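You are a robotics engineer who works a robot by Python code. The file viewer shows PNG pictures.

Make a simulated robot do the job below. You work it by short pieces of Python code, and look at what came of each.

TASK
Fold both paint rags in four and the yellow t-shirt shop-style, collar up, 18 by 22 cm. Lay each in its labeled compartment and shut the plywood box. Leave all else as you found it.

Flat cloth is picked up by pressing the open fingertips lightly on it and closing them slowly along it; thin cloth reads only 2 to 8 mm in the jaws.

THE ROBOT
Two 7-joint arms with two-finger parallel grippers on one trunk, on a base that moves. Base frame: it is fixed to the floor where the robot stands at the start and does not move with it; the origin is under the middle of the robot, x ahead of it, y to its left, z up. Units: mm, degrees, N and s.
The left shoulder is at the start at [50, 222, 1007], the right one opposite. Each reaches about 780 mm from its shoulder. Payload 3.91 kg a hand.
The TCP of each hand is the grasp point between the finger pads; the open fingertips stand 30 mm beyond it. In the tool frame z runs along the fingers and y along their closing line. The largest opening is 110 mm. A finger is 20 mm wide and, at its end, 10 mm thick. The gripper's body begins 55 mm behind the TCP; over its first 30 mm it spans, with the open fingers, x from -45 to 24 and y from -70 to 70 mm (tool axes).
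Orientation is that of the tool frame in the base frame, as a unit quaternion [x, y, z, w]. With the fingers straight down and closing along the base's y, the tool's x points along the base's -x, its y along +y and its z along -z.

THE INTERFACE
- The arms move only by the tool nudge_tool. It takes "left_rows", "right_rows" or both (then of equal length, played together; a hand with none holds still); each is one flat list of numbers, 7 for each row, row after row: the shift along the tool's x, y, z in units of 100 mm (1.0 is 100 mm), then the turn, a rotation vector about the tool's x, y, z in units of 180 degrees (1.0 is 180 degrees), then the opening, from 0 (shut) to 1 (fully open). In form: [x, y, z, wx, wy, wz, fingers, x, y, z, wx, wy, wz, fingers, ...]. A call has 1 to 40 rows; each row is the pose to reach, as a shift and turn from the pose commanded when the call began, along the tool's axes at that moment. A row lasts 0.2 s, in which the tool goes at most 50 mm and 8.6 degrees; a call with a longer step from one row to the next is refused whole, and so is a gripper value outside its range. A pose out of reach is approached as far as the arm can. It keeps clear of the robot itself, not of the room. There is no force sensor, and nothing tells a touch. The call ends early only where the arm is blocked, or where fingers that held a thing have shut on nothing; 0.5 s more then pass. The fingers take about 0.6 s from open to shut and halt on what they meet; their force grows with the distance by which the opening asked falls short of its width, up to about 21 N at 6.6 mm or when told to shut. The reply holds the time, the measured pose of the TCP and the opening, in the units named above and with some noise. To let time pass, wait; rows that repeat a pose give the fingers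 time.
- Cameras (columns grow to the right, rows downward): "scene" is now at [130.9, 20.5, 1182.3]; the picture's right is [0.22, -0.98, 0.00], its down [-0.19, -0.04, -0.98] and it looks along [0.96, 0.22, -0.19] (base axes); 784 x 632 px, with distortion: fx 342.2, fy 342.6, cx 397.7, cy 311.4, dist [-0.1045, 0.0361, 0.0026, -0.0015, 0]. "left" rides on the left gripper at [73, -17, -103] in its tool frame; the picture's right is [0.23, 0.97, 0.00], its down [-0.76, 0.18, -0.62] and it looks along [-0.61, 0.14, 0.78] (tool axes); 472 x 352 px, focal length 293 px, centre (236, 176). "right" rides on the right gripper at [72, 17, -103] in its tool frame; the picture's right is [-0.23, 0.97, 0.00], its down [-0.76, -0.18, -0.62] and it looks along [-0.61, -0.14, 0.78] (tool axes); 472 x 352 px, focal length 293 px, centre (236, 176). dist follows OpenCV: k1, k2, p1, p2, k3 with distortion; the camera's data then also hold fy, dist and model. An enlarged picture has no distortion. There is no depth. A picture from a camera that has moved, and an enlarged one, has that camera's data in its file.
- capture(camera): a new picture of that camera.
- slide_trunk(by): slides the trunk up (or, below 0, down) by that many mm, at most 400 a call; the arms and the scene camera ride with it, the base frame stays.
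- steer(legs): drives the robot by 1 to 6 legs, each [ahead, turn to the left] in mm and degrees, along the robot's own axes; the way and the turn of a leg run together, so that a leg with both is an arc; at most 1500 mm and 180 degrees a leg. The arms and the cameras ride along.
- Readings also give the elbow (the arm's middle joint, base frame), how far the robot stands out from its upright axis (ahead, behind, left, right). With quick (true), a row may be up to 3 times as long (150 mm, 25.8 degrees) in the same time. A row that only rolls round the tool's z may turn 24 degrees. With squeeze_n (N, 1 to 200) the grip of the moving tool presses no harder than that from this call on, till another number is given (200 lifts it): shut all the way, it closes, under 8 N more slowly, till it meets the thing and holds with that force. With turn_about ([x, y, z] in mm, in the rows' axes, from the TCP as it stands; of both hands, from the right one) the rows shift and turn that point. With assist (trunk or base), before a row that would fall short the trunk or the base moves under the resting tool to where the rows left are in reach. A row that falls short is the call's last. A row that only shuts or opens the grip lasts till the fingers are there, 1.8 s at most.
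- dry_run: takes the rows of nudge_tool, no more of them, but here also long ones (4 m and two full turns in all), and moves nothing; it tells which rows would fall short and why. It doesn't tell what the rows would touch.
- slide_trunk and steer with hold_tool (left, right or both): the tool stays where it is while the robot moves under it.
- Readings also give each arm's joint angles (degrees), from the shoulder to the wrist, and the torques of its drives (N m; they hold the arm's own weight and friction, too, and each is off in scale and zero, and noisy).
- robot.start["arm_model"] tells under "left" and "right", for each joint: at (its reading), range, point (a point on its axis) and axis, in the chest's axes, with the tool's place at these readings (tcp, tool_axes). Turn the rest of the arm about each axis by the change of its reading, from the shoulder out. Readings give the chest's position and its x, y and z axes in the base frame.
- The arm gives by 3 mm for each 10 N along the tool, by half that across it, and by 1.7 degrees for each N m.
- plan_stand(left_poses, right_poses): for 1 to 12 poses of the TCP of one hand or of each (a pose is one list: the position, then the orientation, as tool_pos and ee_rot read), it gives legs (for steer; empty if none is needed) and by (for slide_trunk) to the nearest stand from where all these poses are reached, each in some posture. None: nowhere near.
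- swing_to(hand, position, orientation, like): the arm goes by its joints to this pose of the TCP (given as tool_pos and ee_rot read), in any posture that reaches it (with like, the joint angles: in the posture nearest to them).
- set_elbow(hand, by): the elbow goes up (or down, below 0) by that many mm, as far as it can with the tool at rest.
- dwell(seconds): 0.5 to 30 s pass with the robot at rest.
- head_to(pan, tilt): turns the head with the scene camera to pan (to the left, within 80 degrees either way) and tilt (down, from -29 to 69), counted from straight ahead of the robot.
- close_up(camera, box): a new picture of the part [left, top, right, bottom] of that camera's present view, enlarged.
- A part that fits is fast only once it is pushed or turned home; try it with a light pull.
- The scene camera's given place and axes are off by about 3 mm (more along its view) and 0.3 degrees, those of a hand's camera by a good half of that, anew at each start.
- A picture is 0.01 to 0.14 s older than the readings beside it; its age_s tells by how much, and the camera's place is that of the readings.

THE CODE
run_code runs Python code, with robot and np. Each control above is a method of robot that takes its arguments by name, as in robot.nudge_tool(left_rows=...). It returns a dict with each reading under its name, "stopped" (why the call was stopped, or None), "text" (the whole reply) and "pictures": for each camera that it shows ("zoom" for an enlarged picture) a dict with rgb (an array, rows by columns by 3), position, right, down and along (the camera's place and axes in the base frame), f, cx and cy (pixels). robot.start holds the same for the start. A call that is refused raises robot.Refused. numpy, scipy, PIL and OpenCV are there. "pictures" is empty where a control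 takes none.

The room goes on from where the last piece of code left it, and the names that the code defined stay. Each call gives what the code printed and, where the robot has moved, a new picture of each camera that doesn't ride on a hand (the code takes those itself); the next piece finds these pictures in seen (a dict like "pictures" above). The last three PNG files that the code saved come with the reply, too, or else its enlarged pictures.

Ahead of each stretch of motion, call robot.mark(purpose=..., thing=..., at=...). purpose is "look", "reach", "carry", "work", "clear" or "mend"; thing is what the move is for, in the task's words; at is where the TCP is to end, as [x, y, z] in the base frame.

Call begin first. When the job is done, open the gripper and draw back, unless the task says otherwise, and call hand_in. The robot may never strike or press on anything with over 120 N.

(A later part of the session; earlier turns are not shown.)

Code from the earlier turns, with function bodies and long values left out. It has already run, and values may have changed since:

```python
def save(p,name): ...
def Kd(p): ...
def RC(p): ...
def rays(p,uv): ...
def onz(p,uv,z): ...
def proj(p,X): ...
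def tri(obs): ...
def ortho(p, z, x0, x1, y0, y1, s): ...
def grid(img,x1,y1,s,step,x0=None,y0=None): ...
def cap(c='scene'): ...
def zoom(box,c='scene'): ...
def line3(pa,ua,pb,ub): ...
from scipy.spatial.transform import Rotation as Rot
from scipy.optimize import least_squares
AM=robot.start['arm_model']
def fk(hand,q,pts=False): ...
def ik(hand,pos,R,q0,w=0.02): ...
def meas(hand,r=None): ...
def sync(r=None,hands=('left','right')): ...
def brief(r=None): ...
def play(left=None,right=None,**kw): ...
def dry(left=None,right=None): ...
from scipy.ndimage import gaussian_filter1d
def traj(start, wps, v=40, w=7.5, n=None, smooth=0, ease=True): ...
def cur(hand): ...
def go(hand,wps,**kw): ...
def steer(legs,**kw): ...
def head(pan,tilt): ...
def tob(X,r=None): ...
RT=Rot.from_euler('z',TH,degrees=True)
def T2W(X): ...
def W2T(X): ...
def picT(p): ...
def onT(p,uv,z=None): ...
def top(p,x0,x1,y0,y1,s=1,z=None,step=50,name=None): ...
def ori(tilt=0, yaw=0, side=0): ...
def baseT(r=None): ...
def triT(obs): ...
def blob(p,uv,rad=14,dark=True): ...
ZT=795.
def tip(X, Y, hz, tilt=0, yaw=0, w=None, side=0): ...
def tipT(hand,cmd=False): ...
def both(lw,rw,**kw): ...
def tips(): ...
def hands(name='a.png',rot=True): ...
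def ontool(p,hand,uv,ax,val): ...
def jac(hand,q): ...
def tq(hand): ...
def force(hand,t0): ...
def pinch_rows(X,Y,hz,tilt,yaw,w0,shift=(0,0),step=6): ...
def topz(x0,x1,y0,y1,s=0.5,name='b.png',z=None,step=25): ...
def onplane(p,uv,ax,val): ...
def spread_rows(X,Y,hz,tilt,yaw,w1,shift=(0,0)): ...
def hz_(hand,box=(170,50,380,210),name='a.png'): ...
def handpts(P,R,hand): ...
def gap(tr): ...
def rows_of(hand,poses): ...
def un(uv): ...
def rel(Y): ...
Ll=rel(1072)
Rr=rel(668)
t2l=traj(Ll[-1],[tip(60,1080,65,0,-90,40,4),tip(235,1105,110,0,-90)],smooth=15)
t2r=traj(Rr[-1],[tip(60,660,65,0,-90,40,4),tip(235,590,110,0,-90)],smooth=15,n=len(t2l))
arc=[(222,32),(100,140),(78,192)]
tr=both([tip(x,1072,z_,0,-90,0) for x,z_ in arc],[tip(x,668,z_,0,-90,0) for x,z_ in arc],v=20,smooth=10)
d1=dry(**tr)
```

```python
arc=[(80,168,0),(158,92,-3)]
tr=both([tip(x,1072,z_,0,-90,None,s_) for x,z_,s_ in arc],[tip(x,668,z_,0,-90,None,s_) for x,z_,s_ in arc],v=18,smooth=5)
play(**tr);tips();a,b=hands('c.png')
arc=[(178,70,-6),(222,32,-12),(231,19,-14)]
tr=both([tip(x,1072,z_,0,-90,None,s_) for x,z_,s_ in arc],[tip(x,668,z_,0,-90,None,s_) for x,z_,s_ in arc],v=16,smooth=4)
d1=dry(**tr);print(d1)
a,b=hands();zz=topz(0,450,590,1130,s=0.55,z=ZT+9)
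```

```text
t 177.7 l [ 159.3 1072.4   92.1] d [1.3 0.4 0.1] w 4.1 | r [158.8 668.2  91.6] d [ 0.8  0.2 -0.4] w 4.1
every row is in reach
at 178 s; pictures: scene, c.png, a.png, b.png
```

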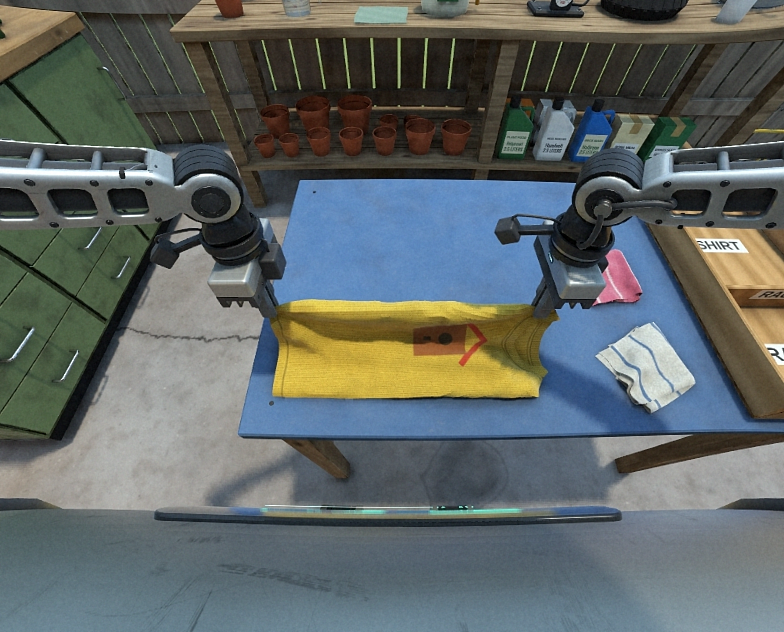

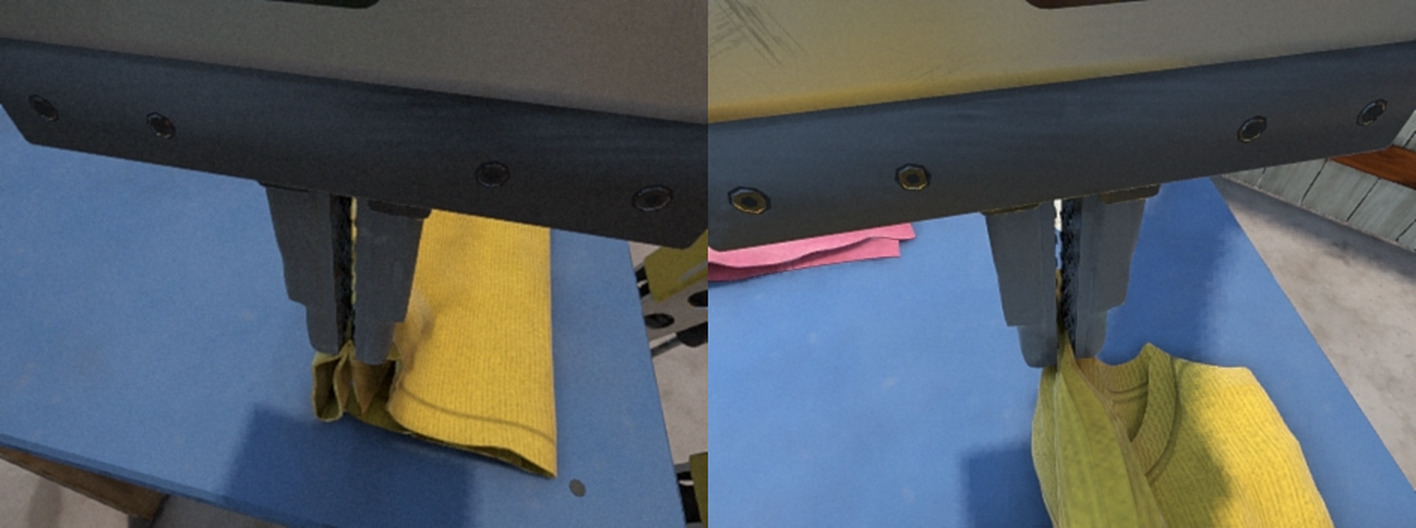

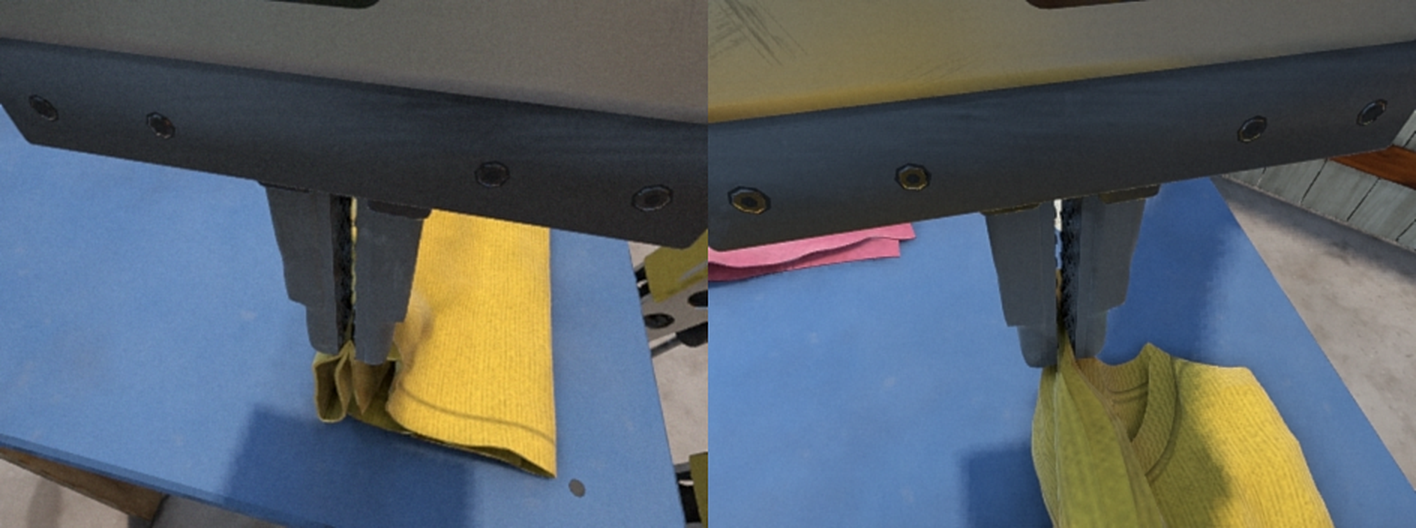

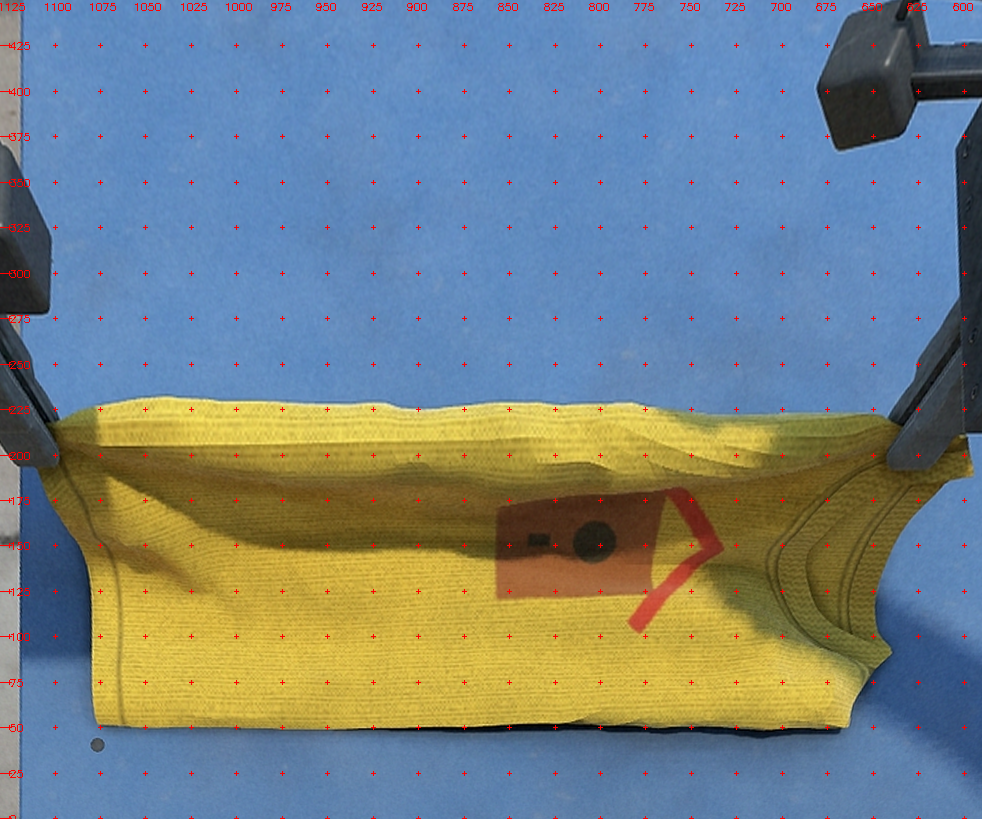

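```python
tips()
arc=[(178,70,-6),(220,33,-12),(229,19,-14)]
tr=both([tip(x,1072,z_,0,-90,None,s_) for x,z_,s_ in arc],[tip(x,668,z_,0,-90,None,s_) for x,z_,s_ in arc],v=16,smooth=4)
d1=dry(**tr);print(d1)
if d1.startswith('every'):
    robot.mark(purpose='work',thing='yellow t-shirt, second side fold',at=list(tip(229,1072,19,0,-90,None,-14)[0]))
    play(**tr);tips();a,b=hands();zz=topz(0,350,590,1130,s=0.55,z=ZT+11)
```

```text
t 177.7 l [ 159.3 1072.4   92.1] d [1.3 0.4 0.1] w 4.1 | r [158.8 668.2  91.6] d [ 0.8  0.2 -0.4] w 4.1
every row is in reach
t 180.0 l [ 229.9 1072.2   18.7] d [ 0.9  0.2 -0.3] w 4.1 | r [229.6 668.4  19.2] d [0.6 0.4 0.2] w 4.1
at 180 s; pictures: scene, a.png, b.png
```

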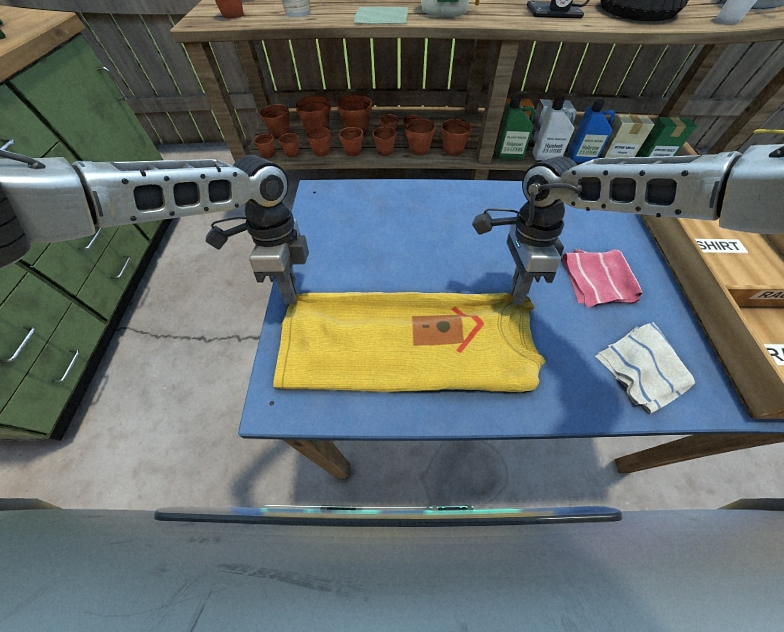

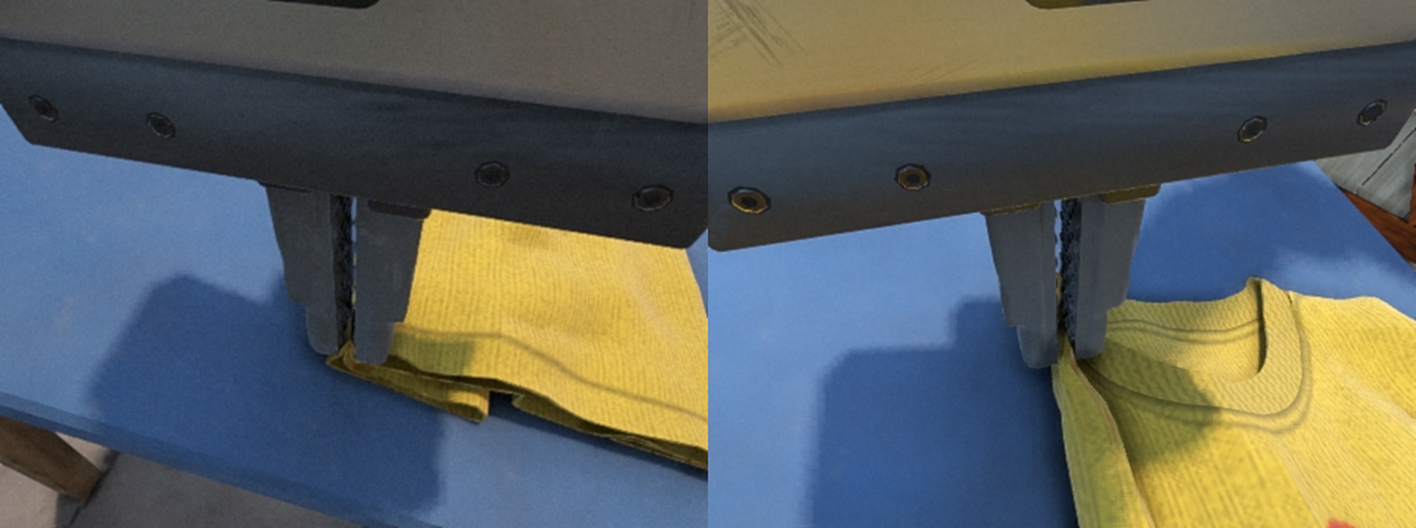

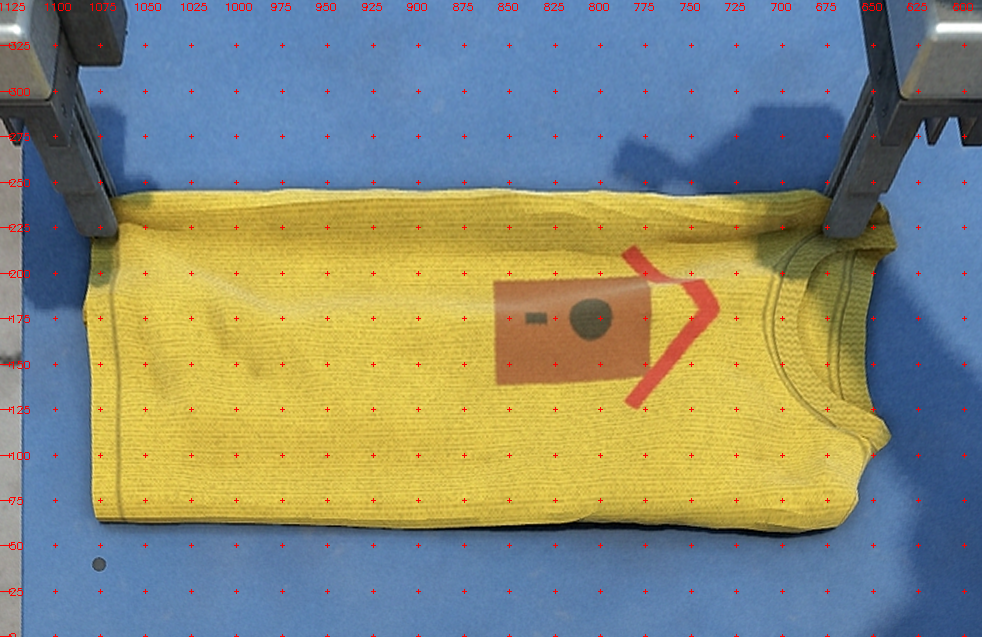

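```python
robot.mark(purpose='clear',thing='yellow t-shirt',at=list(tip(260,1090,130,0,-140)[0]))
def rel(Y): return [tip(232,Y,18,0,-90,14,-14),tip(239,Y,18,0,-90,26,-14),tip(245,Y,19,0,-90,34,-13),tip(248,Y,24,0,-90,36,-12)]
Ll=rel(1072);Rr=rel(668)
t2l=traj(Ll[-1],[tip(250,1078,70,0,-100,44,-6),tip(260,1090,130,0,-140,52)],smooth=15,n=10)
t2r=traj(Rr[-1],[tip(245,660,70,0,-100,44,-6),tip(190,600,130,0,-140,52)],smooth=15,n=10)
tr=dict(left=Ll+t2l,right=Rr+t2r);d1=dry(**tr);print(d1)
if d1.startswith('every'):
    play(**tr);brief();zz=topz(0,320,590,1130,s=0.55,z=ZT+12);save(zz,'a.png')
```

```text
every row is in reach
t 183.5 stopped None base [1527.5, 616.1, -84.3] chest z 1211.1 out [550.0, 290.0, 470.0, 540.0]
  left [1781.3  157.2  955. ] err [ 0.1 -0.9 -0. ] z [0.0, -0.0, -1.0] y [-0.7, -0.72, 0.0] w 52.0 q [91.0, 42.0, -104.0, 91.0, 91.0, -76.0, -91.0] el [1959.0, 375.0, 1212.0]
  right [1286.5  178.9  955.8] err [-0.2 -0.3  0.8] z [0.0, -0.0, -1.0] y [-0.7, -0.71, -0.0] w 52.4 q [102.0, 60.0, -118.0, 109.0, -90.0, 72.0, 8.0] el [1080.0, 360.0, 1236.0]
at 184 s; pictures: scene, b.png, a.png
```

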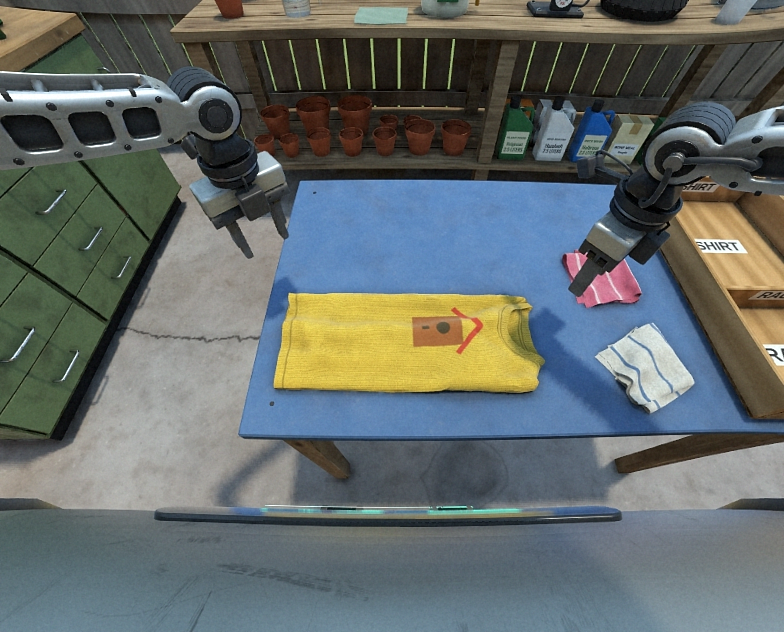

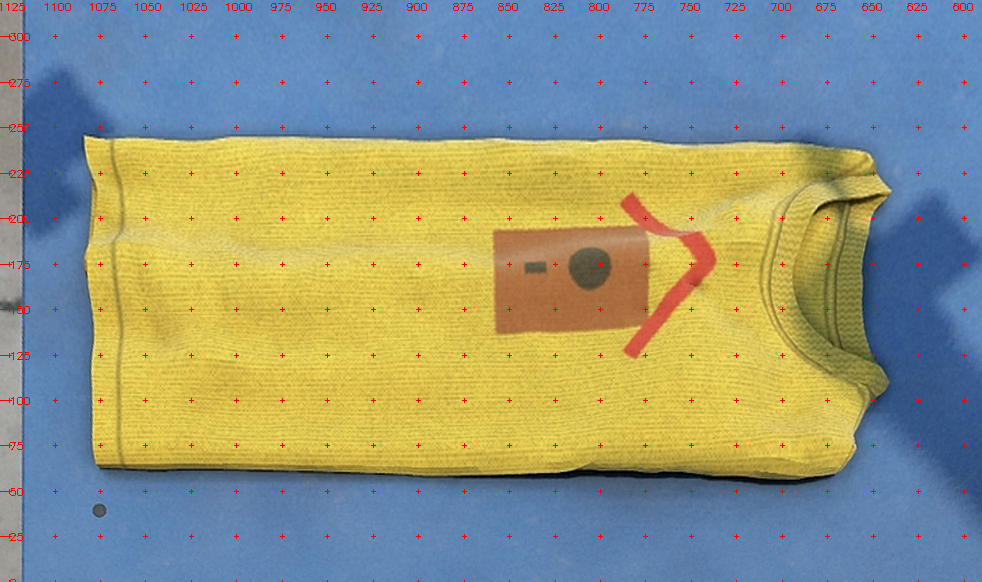

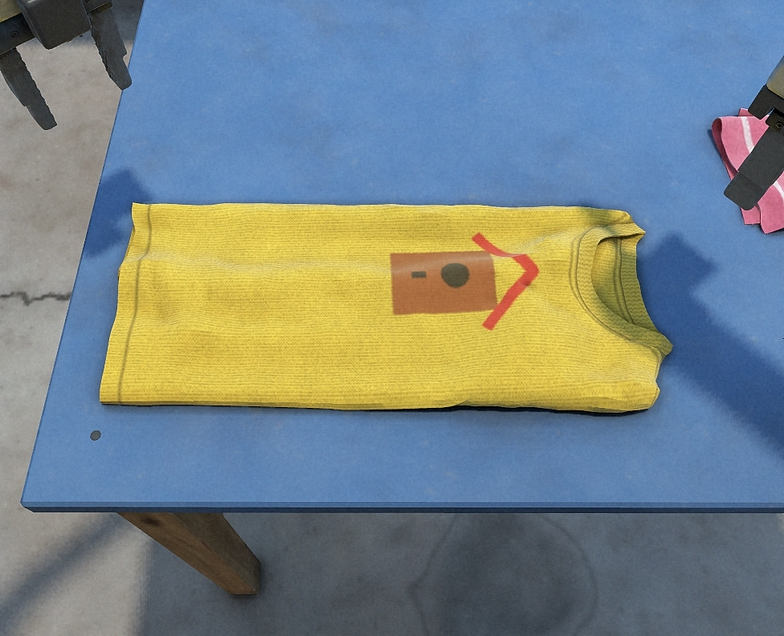

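```python
YM=865
Rr=traj(cur('right'),[tip(90,780,100,0,-180,52),tip(77,YM,55,0,-180,52),tip(77,YM,20,0,-180,52)],smooth=15,n=14)
Ll=traj(cur('left'),[tip(255,950,100,10,-180,52),tip(228,YM,55,10,-180,52),tip(221,YM,22,10,-180,52)],smooth=15,n=14)
tr=dict(left=Ll,right=Rr);print(gap(tr),dry(**tr))
def pair(C,ang,hz,half=72,side=0,w=None,lt=10):
    # centre C; ang=0: left hand is the far one; ang=90: left hand is at the left
    u=np.array([np.cos(np.radians(ang)),np.sin(np.radians(ang))]);C=np.array(C,float)
    l_=C+half*u;r_=C-half*u
    return tip(l_[0],l_[1],hz+1.7*lt/10,lt,-180+ang,w,side),tip(r_[0],r_[1],hz,0,-180+ang,w,side)
def pairtraj(start,keys,n):
    # keys: list of (Cx,Cy,ang,hz,half,side)
    K=np.array([start]+keys,float)
    c=np.r_[0,np.cumsum([max(np.linalg.norm((b_-a_)[[0,1,3]])/30,abs(b_[2]-a_[2])/7,abs(b_[5]-a_[5])/6,1e-3) for a_,b_ in zip(K,K[1:])])]
    sp=np.ones(n);sp[0]=.5;sp[-1]=.4;t=np.cumsum(sp)/sp.sum()*c[-1]
    u=np.linspace(0,c[-1],400);A=np.stack([np.interp(u,c,K[:,j]) for j in range(6)],1)
    sg=min(0.5/(u[1]-u[0]),60);m=int(4*sg)+1
    A=gaussian_filter1d(np.r_[2*A[0]-A[m:0:-1],A,2*A[-1]-A[-2:-m-2:-1]],sg,axis=0)[m:-m]
    L_=[];R_=[]
    for x in t:
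        k=[np.interp(x,u,A[:,j]) for j in range(6)]
        l_,r_=pair(k[:2],k[2],k[3],k[4],k[5],0);L_.append(l_);R_.append(r_)
    return dict(left=L_,right=R_)
t2=pairtraj([149,YM,0,8,72,0],[[155,YM,0,100,73,0],[200,YM+10,0,250,73,0],[200,883,90,270,73,15]],26)
print(dry(left=Ll+t2['left'],right=Rr+t2['right']),gap(t2))
```

```text
[337. 305. 271. 236. 203. 174. 148. 128.  95.  56.  37.  34.  27.  25.] every row is in reach
every row is in reach [25. 26. 26. 27. 27. 27. 27. 27. 27. 27. 27. 27. 27. 27. 27. 27. 27. 27. 27. 27. 27. 27. 27. 27. 27. 27.]
at 184 s; pictures: scene
```

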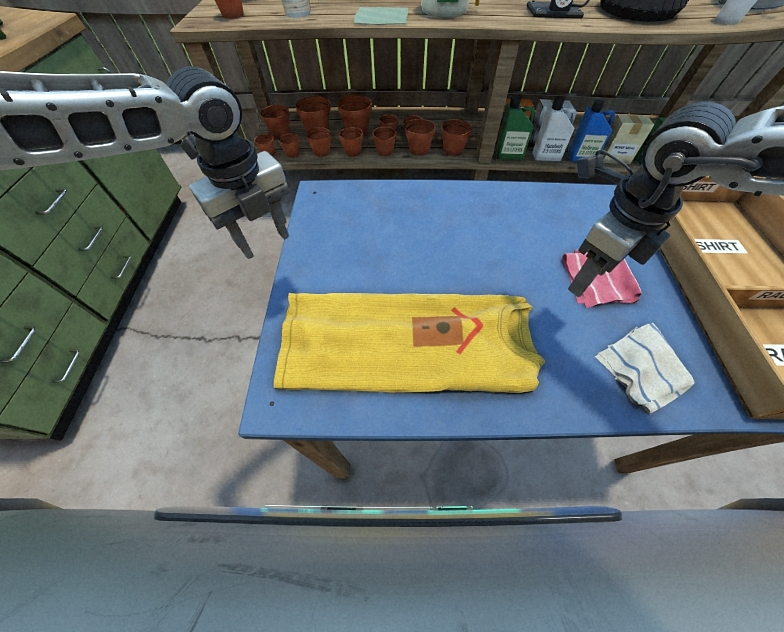

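```python
def lid_pts(ang=100.):
    s_=np.linspace(0,283,30);x_=np.linspace(14,541,45);S,X=np.meshgrid(s_,x_)
    return np.c_[X.ravel(),33+S.ravel()*np.cos(np.radians(ang)),872+S.ravel()*np.sin(np.radians(ang))]
from scipy.spatial import cKDTree
LID=cKDTree(lid_pts())
def chest_pose(stand,cz):
    return np.array([stand[0],stand[1],cz]),Rot.from_euler('z',stand[2],degrees=True)
def ikT(hand,pose,stand,cz,q0,ez=None):
    o,Rb=chest_pose(stand,cz);P=Rb.inv().apply(W2T(pose[0])-o);R=(Rb.inv()*RT.inv()*pose[1]).as_matrix()
    m=AM[hand];lo=np.array(m['range'])[:,0]+2;hi=np.array(m['range'])[:,1]-2;q0=np.clip(q0,lo+.01,hi-.01)
    def f(q):
        p_,R_,pts=fk(hand,q,True)
        return np.r_[p_-P,Rot.from_matrix(R_@R.T).as_rotvec()*300,0.02*(q-q0),0 if ez is None else 0.02*(pts[3][2]-ez)]
    s_=least_squares(f,q0,bounds=(lo,hi));return s_.x,np.linalg.norm(s_.fun[:6])
def arm_clear(hand,q,stand,cz,tree=None):
    o,Rb=chest_pose(stand,cz);p_,R_,pts=fk(hand,q,True);S,E,Wr=[Rb.apply(pts[i])+o for i in(1,3,5)];tree=tree or LID
    t=np.linspace(0,1,12)[:,None]
    d=[tree.query(S+(E-S)*t)[0].min()-55,tree.query(E)[0]-75,tree.query(E+(Wr-E)*t)[0].min()-48]
    hp=handpts(Rb.apply(p_)+o,Rb*Rot.from_matrix(R_),hand);d.append(tree.query(hp)[0].min())
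    return np.round(d),E.round()
qL0=np.array([100,30,-110,95,90,-70,-30.]);qR0=np.array([100,40,-115,95,-90,70,-20.])
keys=[(505,185,270,42),(497,185,228,42),(380,185,125,32),(275,185,25,18),(255,185,25,14)]
for stand in([-180,400,-20],[-185,450,-22],[-185,480,-25],[-175,430,-12]):
  for ez in(None,150):
    print(stand,ez);q={'left':qL0,'right':qR0}
    for X,Y,hz,sd in keys:
        l_,r_=pair((X,Y),90,hz,73,sd);out=''
        for h_,ps in(('left',l_),('right',r_)):
            q[h_],e=ikT(h_,ps,stand,1215,q[h_],ez if h_=='right' else None);out+=f' {h_[0]} e{e:.0f} {q[h_].round().astype(int)}'
        print('  ',X,hz,out,*arm_clear('right',q['right'],stand,1215))
```

```text
[-180, 400, -20] None
   505 270  l e0 [ 103   16 -110   67   68  -58  -11] r e0 [  95    3 -103   35  -87   46  -74] [71. 51. 78. 71.] [  72.   75. 1238.]
   497 228  l e0 [  99   16 -112   69   63  -55   -6] r e0 [  92    6 -105   41  -91   42  -69] [51. 31. 58. 64.] [  68.   63. 1222.]
   380 125  l e0 [  93   17 -115   87   57  -60   13] r e0 [  91   22 -113   75 -107   43  -44] [  6. -14.   3.  49.] [  25.  -11. 1212.]
   275 25  l e0 [  82   15 -116   91   57  -57   20] r e0 [  85   27 -119   85 -108   45  -40] [-20. -40. -34.  36.] [   7.  -29. 1182.]
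   255 25  l e0 [  82   15 -115   93   61  -58   19] r e0 [  86   27 -120   87 -104   48  -42] [-15. -35. -36.  37.] [   4.  -33. 1186.]
[-180, 400, -20] 150
   505 270  l e0 [ 103   16 -110   67   68  -58  -11] r e0 [ 103   -1 -130   35  -57   38  -78] [105.  85. 102.  71.] [  73.   91. 1269.]
   497 228  l e0 [  99   16 -112   69   63  -55   -6] r e0 [ 104   -2 -145   41  -44   28  -79] [109.  89.  85.  64.] [  74.   97. 1270.]
   380 125  l e0 [  93   17 -115   87   57  -60   13] r e0 [ 107    9 -145   75  -83   22  -41] [92. 72. 55. 49.] [  49.   42. 1286.]
   275 25  l e0 [  82   15 -116   91   57  -57   20] r e0 [  99   14 -145   85  -93   27  -34] [45. 25. 21. 36.] [  42.   16. 1246.]
   255 25  l e0 [  82   15 -115   93   61  -58   19] r e0 [ 100   15 -145   87  -87   30  -39] [49. 29. 20. 37.] [  39.   13. 1250.]
[-185, 450, -22] None
   505 270  l e0 [ 101    8 -111   55   72  -57  -14] r e3 [ 92  -7 -97   8 -76  49 -99] [141. 121. 102.  72.] [  71.  167. 1222.]
   497 228  l e0 [  98    8 -114   58   68  -55   -8] r e0 [  89   -1 -100   20  -80   43  -91] [108.  88.  85.  64.] [  63.  137. 1206.]
   380 125  l e0 [  93   10 -116   78   62  -58   12] r e0 [  90   22 -112   67  -99   40  -58] [18. -2. 24. 49.] [   5.   31. 1206.]
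   275 25  l e0 [  82    8 -117   81   63  -56   19] r e0 [  85   28 -119   78 -101   43  -53] [ -4. -24.  -7.  36.] [ -18.   11. 1180.]
   255 25  l e0 [  82    8 -116   83   66  -56   18] r e0 [  85   29 -119   80  -98   47  -54] [ -2. -22.  -7.  37.] [ -21.    7. 1184.]
[-185, 450, -22] 150
   505 270  l e0 [ 101    8 -111   55   72  -57  -14] r e3 [ 92  -7 -99   8 -75  49 -99] [141. 121. 102.  72.] [  70.  167. 1222.]
   497 228  l e0 [  98    8 -114   58   68  -55   -8] r e0 [  94   -3 -130   21  -47   38  -95] [119.  99.  85.  64.] [  65.  143. 1222.]
   380 125  l e0 [  93   10 -116   78   62  -58   12] r e0 [ 104   11 -145   67  -66   22  -63] [98. 78. 68. 49.] [  30.   76. 1272.]
   275 25  l e0 [  82    8 -117   81   63  -56   19] r e0 [  98   17 -145   78  -80   26  -53] [54. 34. 40. 36.] [  18.   49. 1238.]
   255 25  l e0 [  82    8 -116   83   66  -56   18] r e0 [  99   17 -145   80  -77   30  -55] [56. 36. 39. 37.] [  14.   45. 1243.]
[-185, 480, -25] None
   505 270  l e0 [ 101    6 -112   51   73  -58  -13] r e20 [  91   -7  -94    8  -78   48 -103] [159. 139. 105.  75.] [  56.  186. 1220.]
   497 228  l e0 [  98    7 -114   54   69  -55   -8] r e14 [  87   -7  -93    8  -78   45 -104] [153. 133.  89.  67.] [  56.  186. 1200.]
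   380 125  l e0 [  93    9 -117   74   64  -59   13] r e0 [  86   19 -107   59  -95   42  -69] [37. 17. 42. 49.] [  -9.   63. 1190.]
   275 25  l e0 [  82    6 -117   78   65  -56   19] r e0 [  81   26 -114   71  -98   45  -63] [21.  1. 18. 36.] [ -37.   39. 1166.]
   255 25  l e0 [  82    7 -116   79   68  -56   18] r e0 [  82   27 -114   73  -96   49  -64] [22.  2. 16. 37.] [ -40.   35. 1170.]
[-185, 480, -25] 150
   505 270  l e0 [ 101    6 -112   51   73  -58  -13] r e20 [  91   -7  -94    8  -77   48 -103] [159. 139. 105.  75.] [  56.  186. 1220.]
   497 228  l e0 [  98    7 -114   54   69  -55   -8] r e14 [  87   -7  -93    8  -78   45 -104] [153. 133.  89.  67.] [  56.  186. 1200.]
   380 125  l e0 [  93    9 -117   74   64  -59   13] r e0 [ 102    8 -145   59  -52   23  -79] [107.  87.  71.  49.] [  19.  104. 1259.]
   275 25  l e0 [  82    6 -117   78   65  -56   19] r e0 [  96   15 -145   71  -69   27  -67] [67. 47. 57. 36.] [   3.   76. 1230.]
   255 25  l e0 [  82    7 -116   79   68  -56   18] r e0 [  97   16 -145   73  -68   30  -68] [68. 48. 55. 37.] [  -1.   72. 1235.]
[-175, 430, -12] None
   505 270  l e0 [ 100   -5 -110   45   76  -54  -21] r e0 [  99   24 -106   55  -93   45  -65] [63. 43. 70. 71.] [  78.   44. 1252.]
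   497 228  l e0 [  97   -5 -113   48   72  -52  -15] r e0 [  96   25 -108   58  -97   41  -60] [46. 26. 53. 64.] [  75.   37. 1236.]
   380 125  l e0 [  93   -1 -117   72   65  -55    7] r e0 [  92   39 -114   85 -111   43  -42] [11. -9.  2. 49.] [  30.  -17. 1217.]
   275 25  l e0 [  83   -2 -118   77   66  -54   14] r e0 [  86   43 -120   93 -113   45  -38] [-15. -35. -34.  36.] [  12.  -31. 1188.]
   255 25  l e0 [  82   -1 -117   78   69  -54   13] r e0 [  87   44 -121   95 -109   47  -40] [-11. -31. -32.  37.] [   9.  -34. 1191.]
[-175, 430, -12] 150
   505 270  l e0 [ 100   -5 -110   45   76  -54  -21] r e0 [ 110   17 -135   55  -65   32  -69] [119. 100. 102.  71.] [  81.   71. 1302.]
   497 228  l e0 [  97   -5 -113   48   72  -52  -15] r e0 [ 110   15 -145   58  -60   23  -67] [122. 102.  85.  64.] [  86.   80. 1300.]
   380 125  l e0 [  93   -1 -117   72   65  -55    7] r e0 [ 109   27 -145   85  -98   24  -33] [90. 70. 50. 49.] [  57.   27. 1290.]
   275 25  l e0 [  83   -2 -118   77   66  -54   14] r e0 [ 100   32 -145   93 -104   29  -30] [42. 22. 14. 36.] [  49.    4. 1245.]
   255 25  l e0 [  82   -1 -117   78   69  -54   13] r e0 [ 101   33 -145   95  -99   32  -34] [45. 25. 13. 37.] [  45.    1. 1249.]
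at 184 s; pictures: none, as the robot has not moved
```

```python
robot.mark(purpose='reach',thing='yellow t-shirt, middle line',at=list(tip(221,YM,9,10,-180)[0]))
Ll2=Ll+[tip(221,YM,8.7,10,-180,52)]*2;Rr2=Rr+[tip(77,YM,7,0,-180,52)]*2
ok=play(left=Ll2,right=Rr2);tips();hands('c.png')
if ok:
    robot.mark(purpose='work',thing='yellow t-shirt, half fold',at=list(tip(273,YM+10,250,10,-180)[0]))
    play(left=pinch_rows(221,YM,8.7,10,-180,52,step=7),right=pinch_rows(77,YM,7,0,-180,52,step=7));tips()
    a,b=hands();zz=topz(0,320,590,1130,s=0.55,z=ZT+12)
```

```text
t 187.6 l [221.5 864.5  10.2] d [ 0.5 -0.5  1.5] w 51.3 | r [ 77.3 865.8   9.2] d [0.3 0.8 2.2] w 52.0
t 191.1 l [221.4 864.8  10.5] d [ 0.4 -0.2  1.8] w 7.5 | r [ 77.3 865.8   9.3] d [0.3 0.8 2.3] w 6.8
at 191 s; pictures: scene, c.png, a.png, b.png
```

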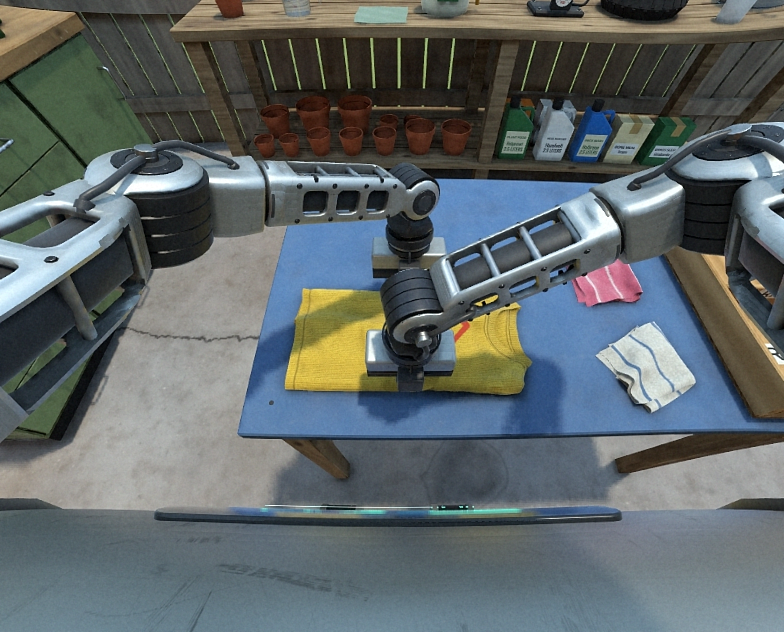

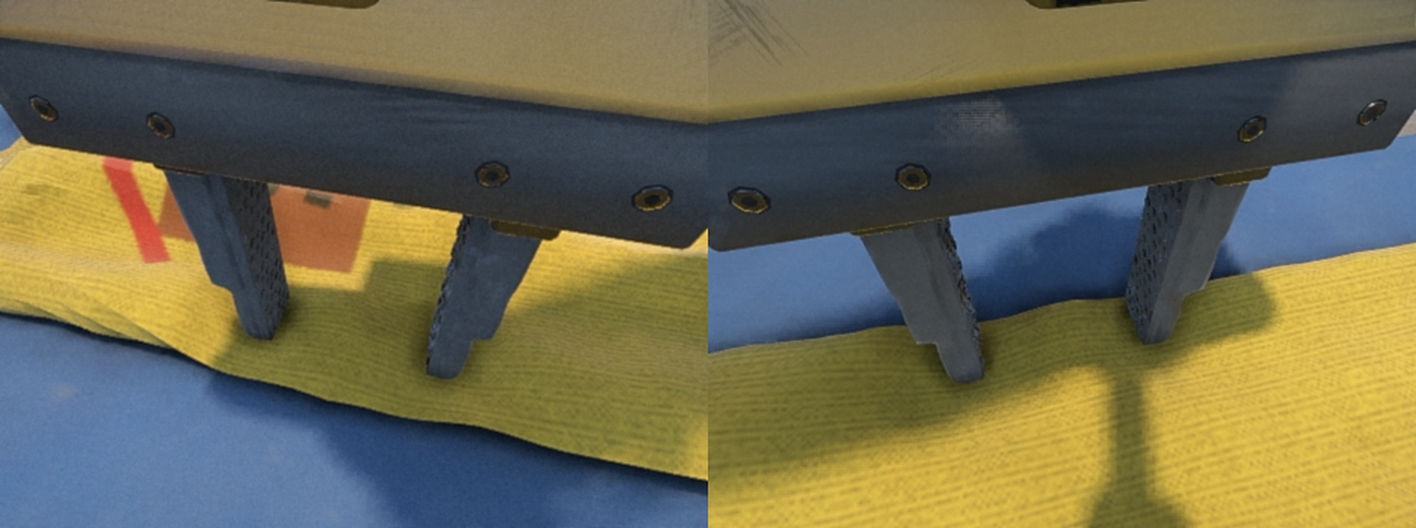

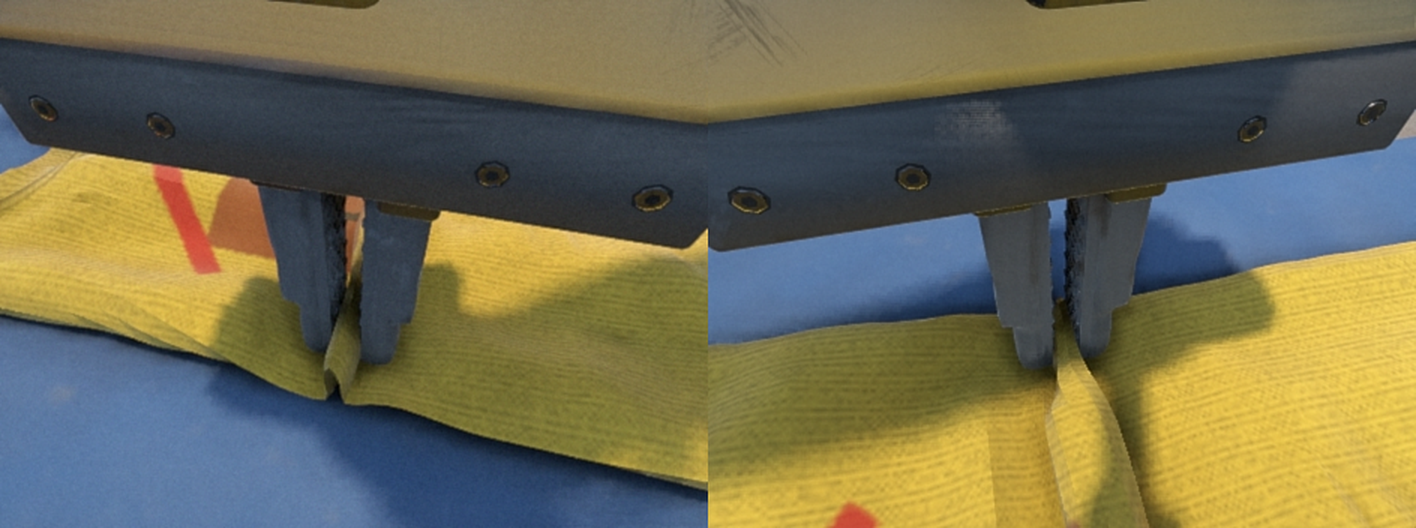

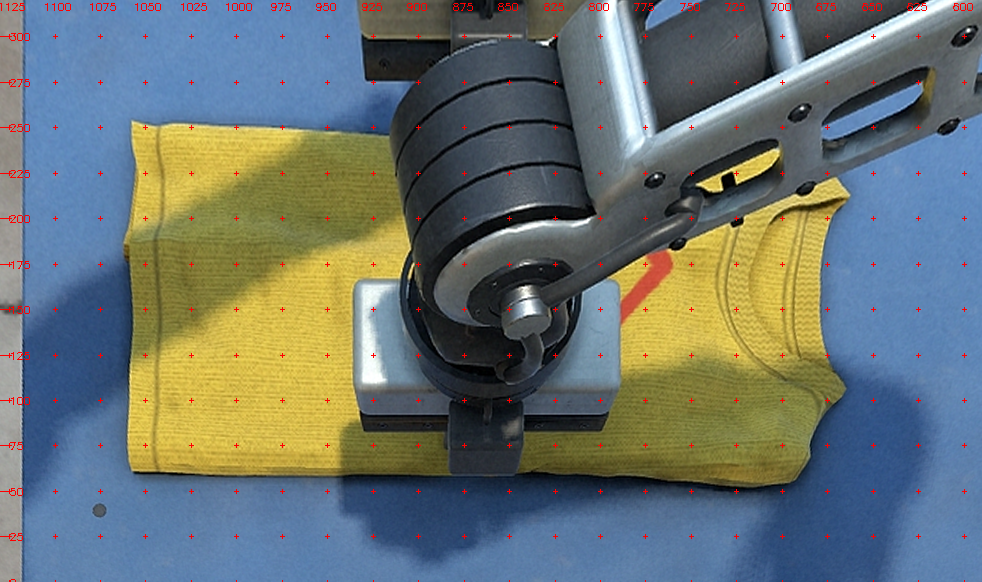

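```python
t2=pairtraj([149,YM,0,8,72,0],[[152,YM,0,100,72.5,0],[165,YM+5,0,250,72.5,0]],15)
d1=dry(**t2);print(d1)
if d1.startswith('every'):
    play(**t2);brief();a,b=hands();save(zoom([280,180,560,420]),'b.png')
```

```text
every row is in reach
t 194.6 stopped None base [1527.5, 616.1, -84.3] chest z 1208.6 out [590.0, 290.0, 290.0, 350.0]
  left [1560.7  152.5 1077. ] err [ 0.1 -1.   0.8] z [-0.02, 0.18, -0.98] y [-1.0, -0.1, -0.0] w 7.5 q [99.0, 5.0, -93.0, 67.0, 108.0, -96.0, -118.0] el [1790.0, 298.0, 1254.0]
  right [1545.6  303.2 1074.9] err [-0.1  0.2 -0.1] z [0.0, 0.0, -1.0] y [-0.99, -0.1, -0.0] w 6.5 q [105.0, 19.0, -93.0, 116.0, -76.0, 85.0, 96.0] el [1260.0, 262.0, 1284.0]
at 196 s; pictures: scene, a.png, b.png
```

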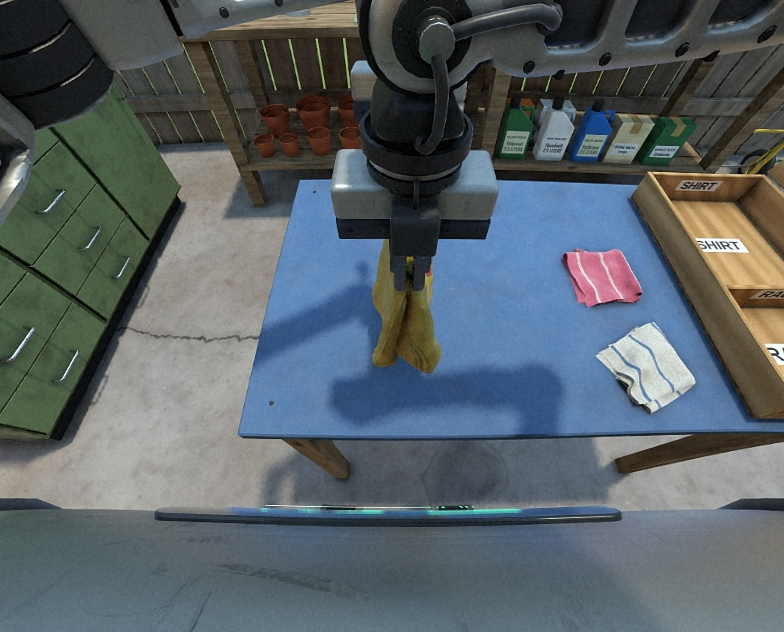

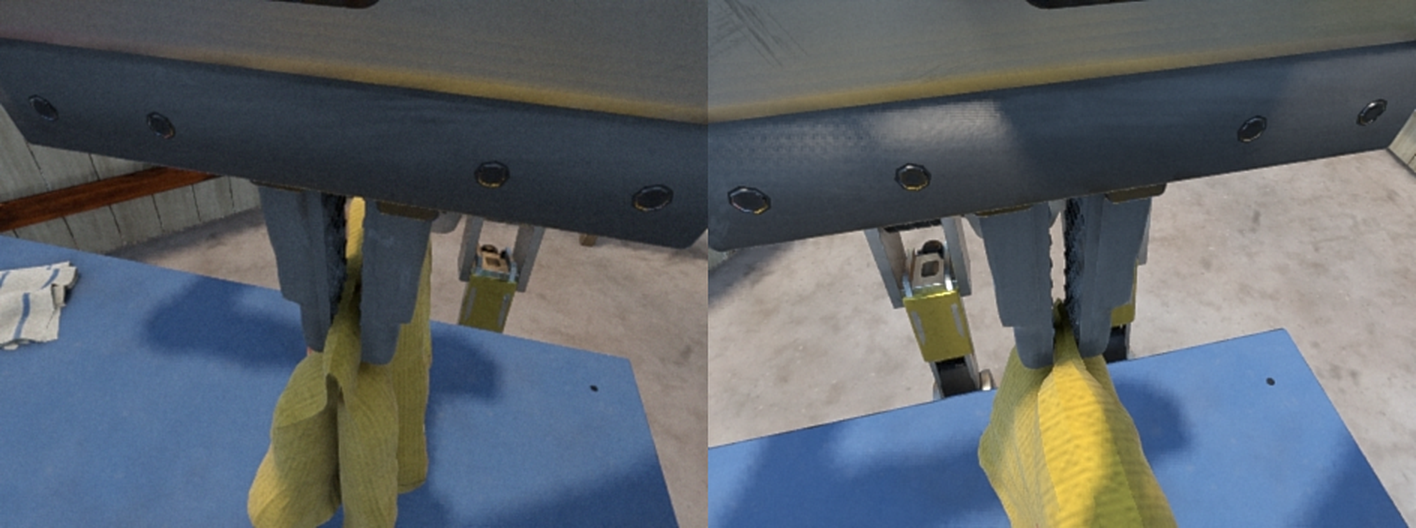

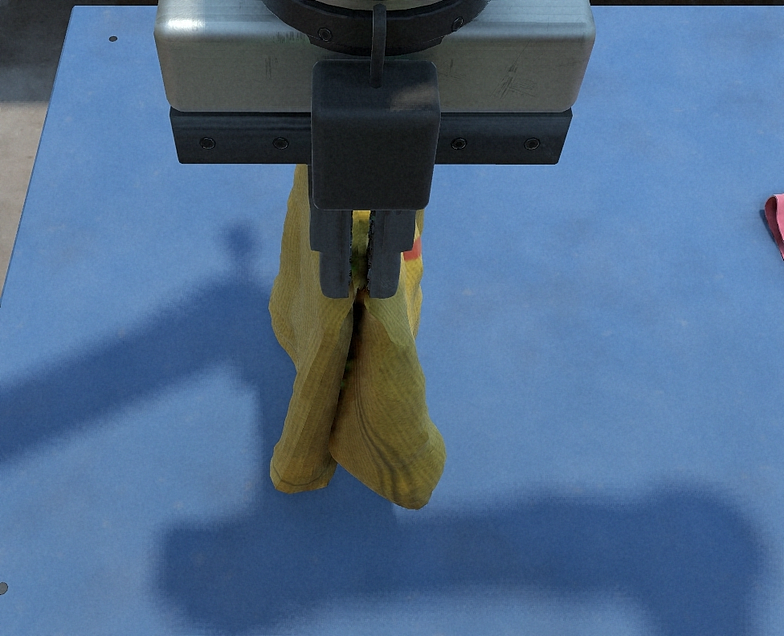

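```python
robot.mark(purpose='carry',thing='yellow t-shirt to the SHIRT compartment',at=list(tip(495,258,240,10,-90)[0]))
t2=pairtraj([165,YM+5,0,250,72.5,0],[[200,883,90,305,72.5,25]],16)
d1=dry(**t2);print(d1,gap(t2))
if d1.startswith('every'):
    play(**t2);brief();a,b=hands();save(zoom([240,100,560,400]),'b.png')
```

```text
every row is in reach [26. 26. 26. 26. 26. 26. 26. 26. 26. 26. 26. 26. 26. 26. 26. 26.]
t 199.5 stopped None base [1527.5, 616.1, -84.3] chest z 1207.9 out [440.0, 290.0, 460.0, 420.0]
  left [1645.9  216.6 1128.4] err [ 0.5 -0.8 -0.1] z [-0.13, -0.43, -0.89] y [0.09, -0.9, 0.43] w 7.1 q [114.0, 39.0, -97.0, 123.0, 86.0, -74.0, -6.0] el [1946.0, 384.0, 1304.0]
  right [1496.1  202.5 1127.2] err [ 0.2 -0.2  0. ] z [0.04, -0.42, -0.91] y [0.09, -0.9, 0.42] w 6.1 q [110.0, 31.0, -92.0, 119.0, -96.0, 88.0, -2.0] el [1200.0, 284.0, 1297.0]
at 201 s; pictures: scene, a.png, b.png
```

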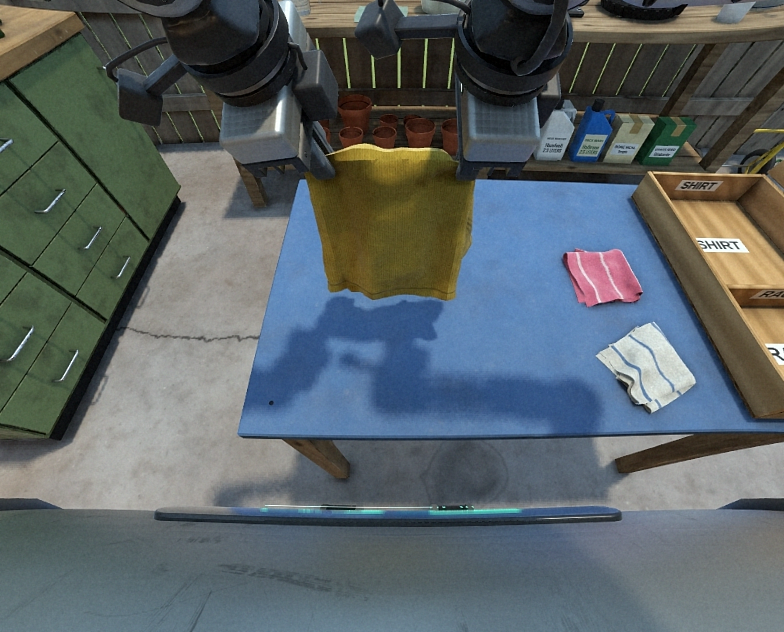

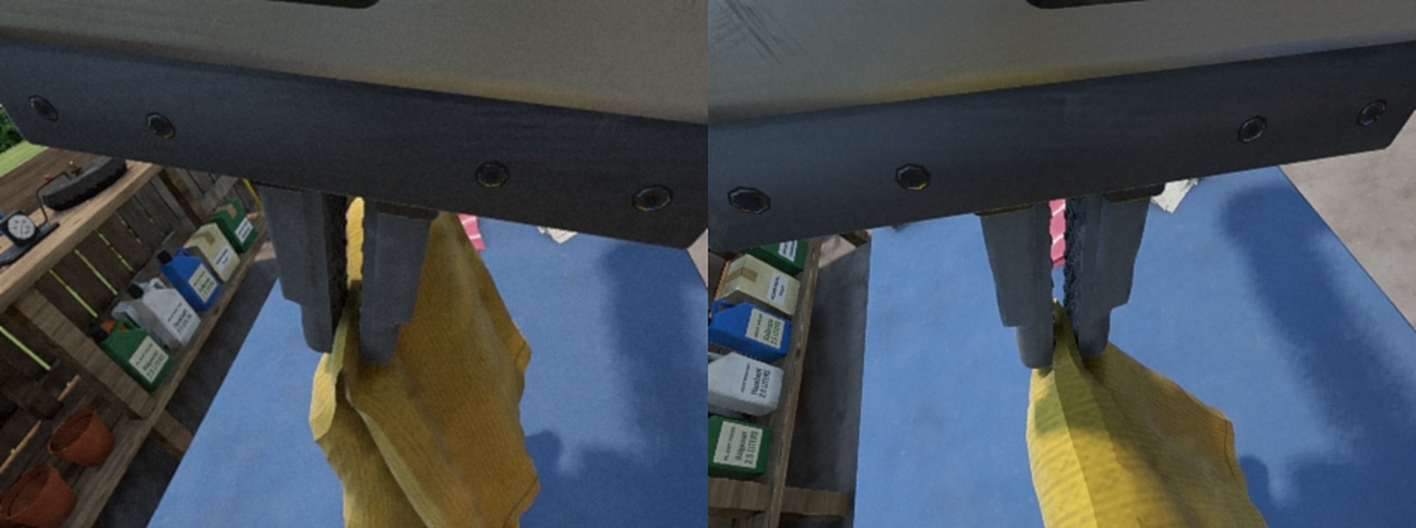

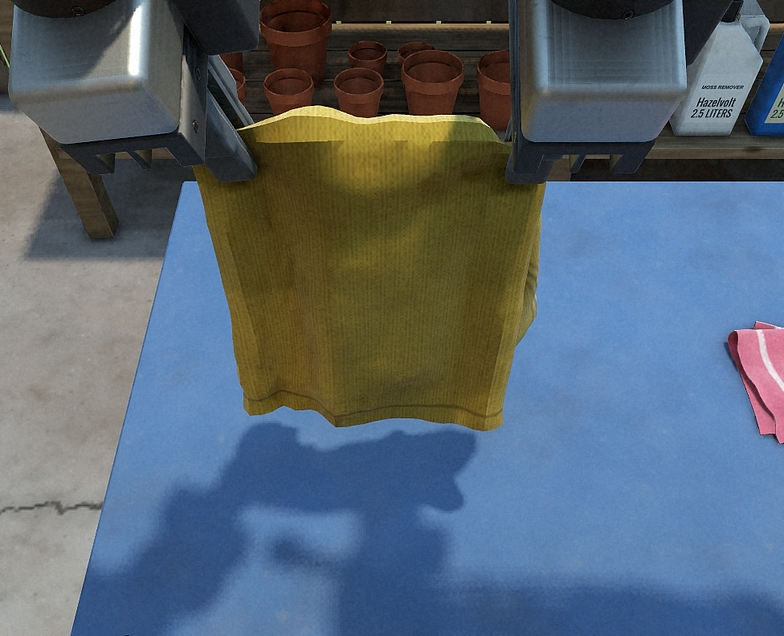

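```python
zz=zoom([240,100,560,400]);print(onplane(zz,[(246,414),(338,428),(502,428)],0,185))
steer([[-140,-90],[337,0],[237,68]]);print(baseT())
head(-8,52)
a,b=hands();print(tipT('left'),tipT('right'))
```

```text
[[185.  987.9  96. ]
 [185.  920.   77.3]
 [185.  793.2  77.5]]
t 212.2 stopped None base [1099.1, 547.6, -107.3] chest z 1207.9 out [440.0, 290.0, 460.0, 420.0]
  left [1054.6  128.1 1128.8] err [0. 0. 0.] z [-0.29, -0.35, -0.89] y [-0.27, -0.86, 0.42] w 7.1 q [114.0, 39.0, -96.0, 122.0, 86.0, -74.0, -7.0] el [1397.0, 166.0, 1304.0]
  right [ 911.5  173.6 1126.9] err [0. 0. 0.] z [-0.13, -0.41, -0.91] y [-0.27, -0.87, 0.42] w 6.1 q [110.0, 31.0, -92.0, 119.0, -96.0, 88.0, -2.0] el [670.0, 364.0, 1297.0]
[-195.2  449.9  -23. ]
[227.7 354.5 307. ] [170.5 221.1 304.6]
at 214 s; pictures: scene, a.png
```

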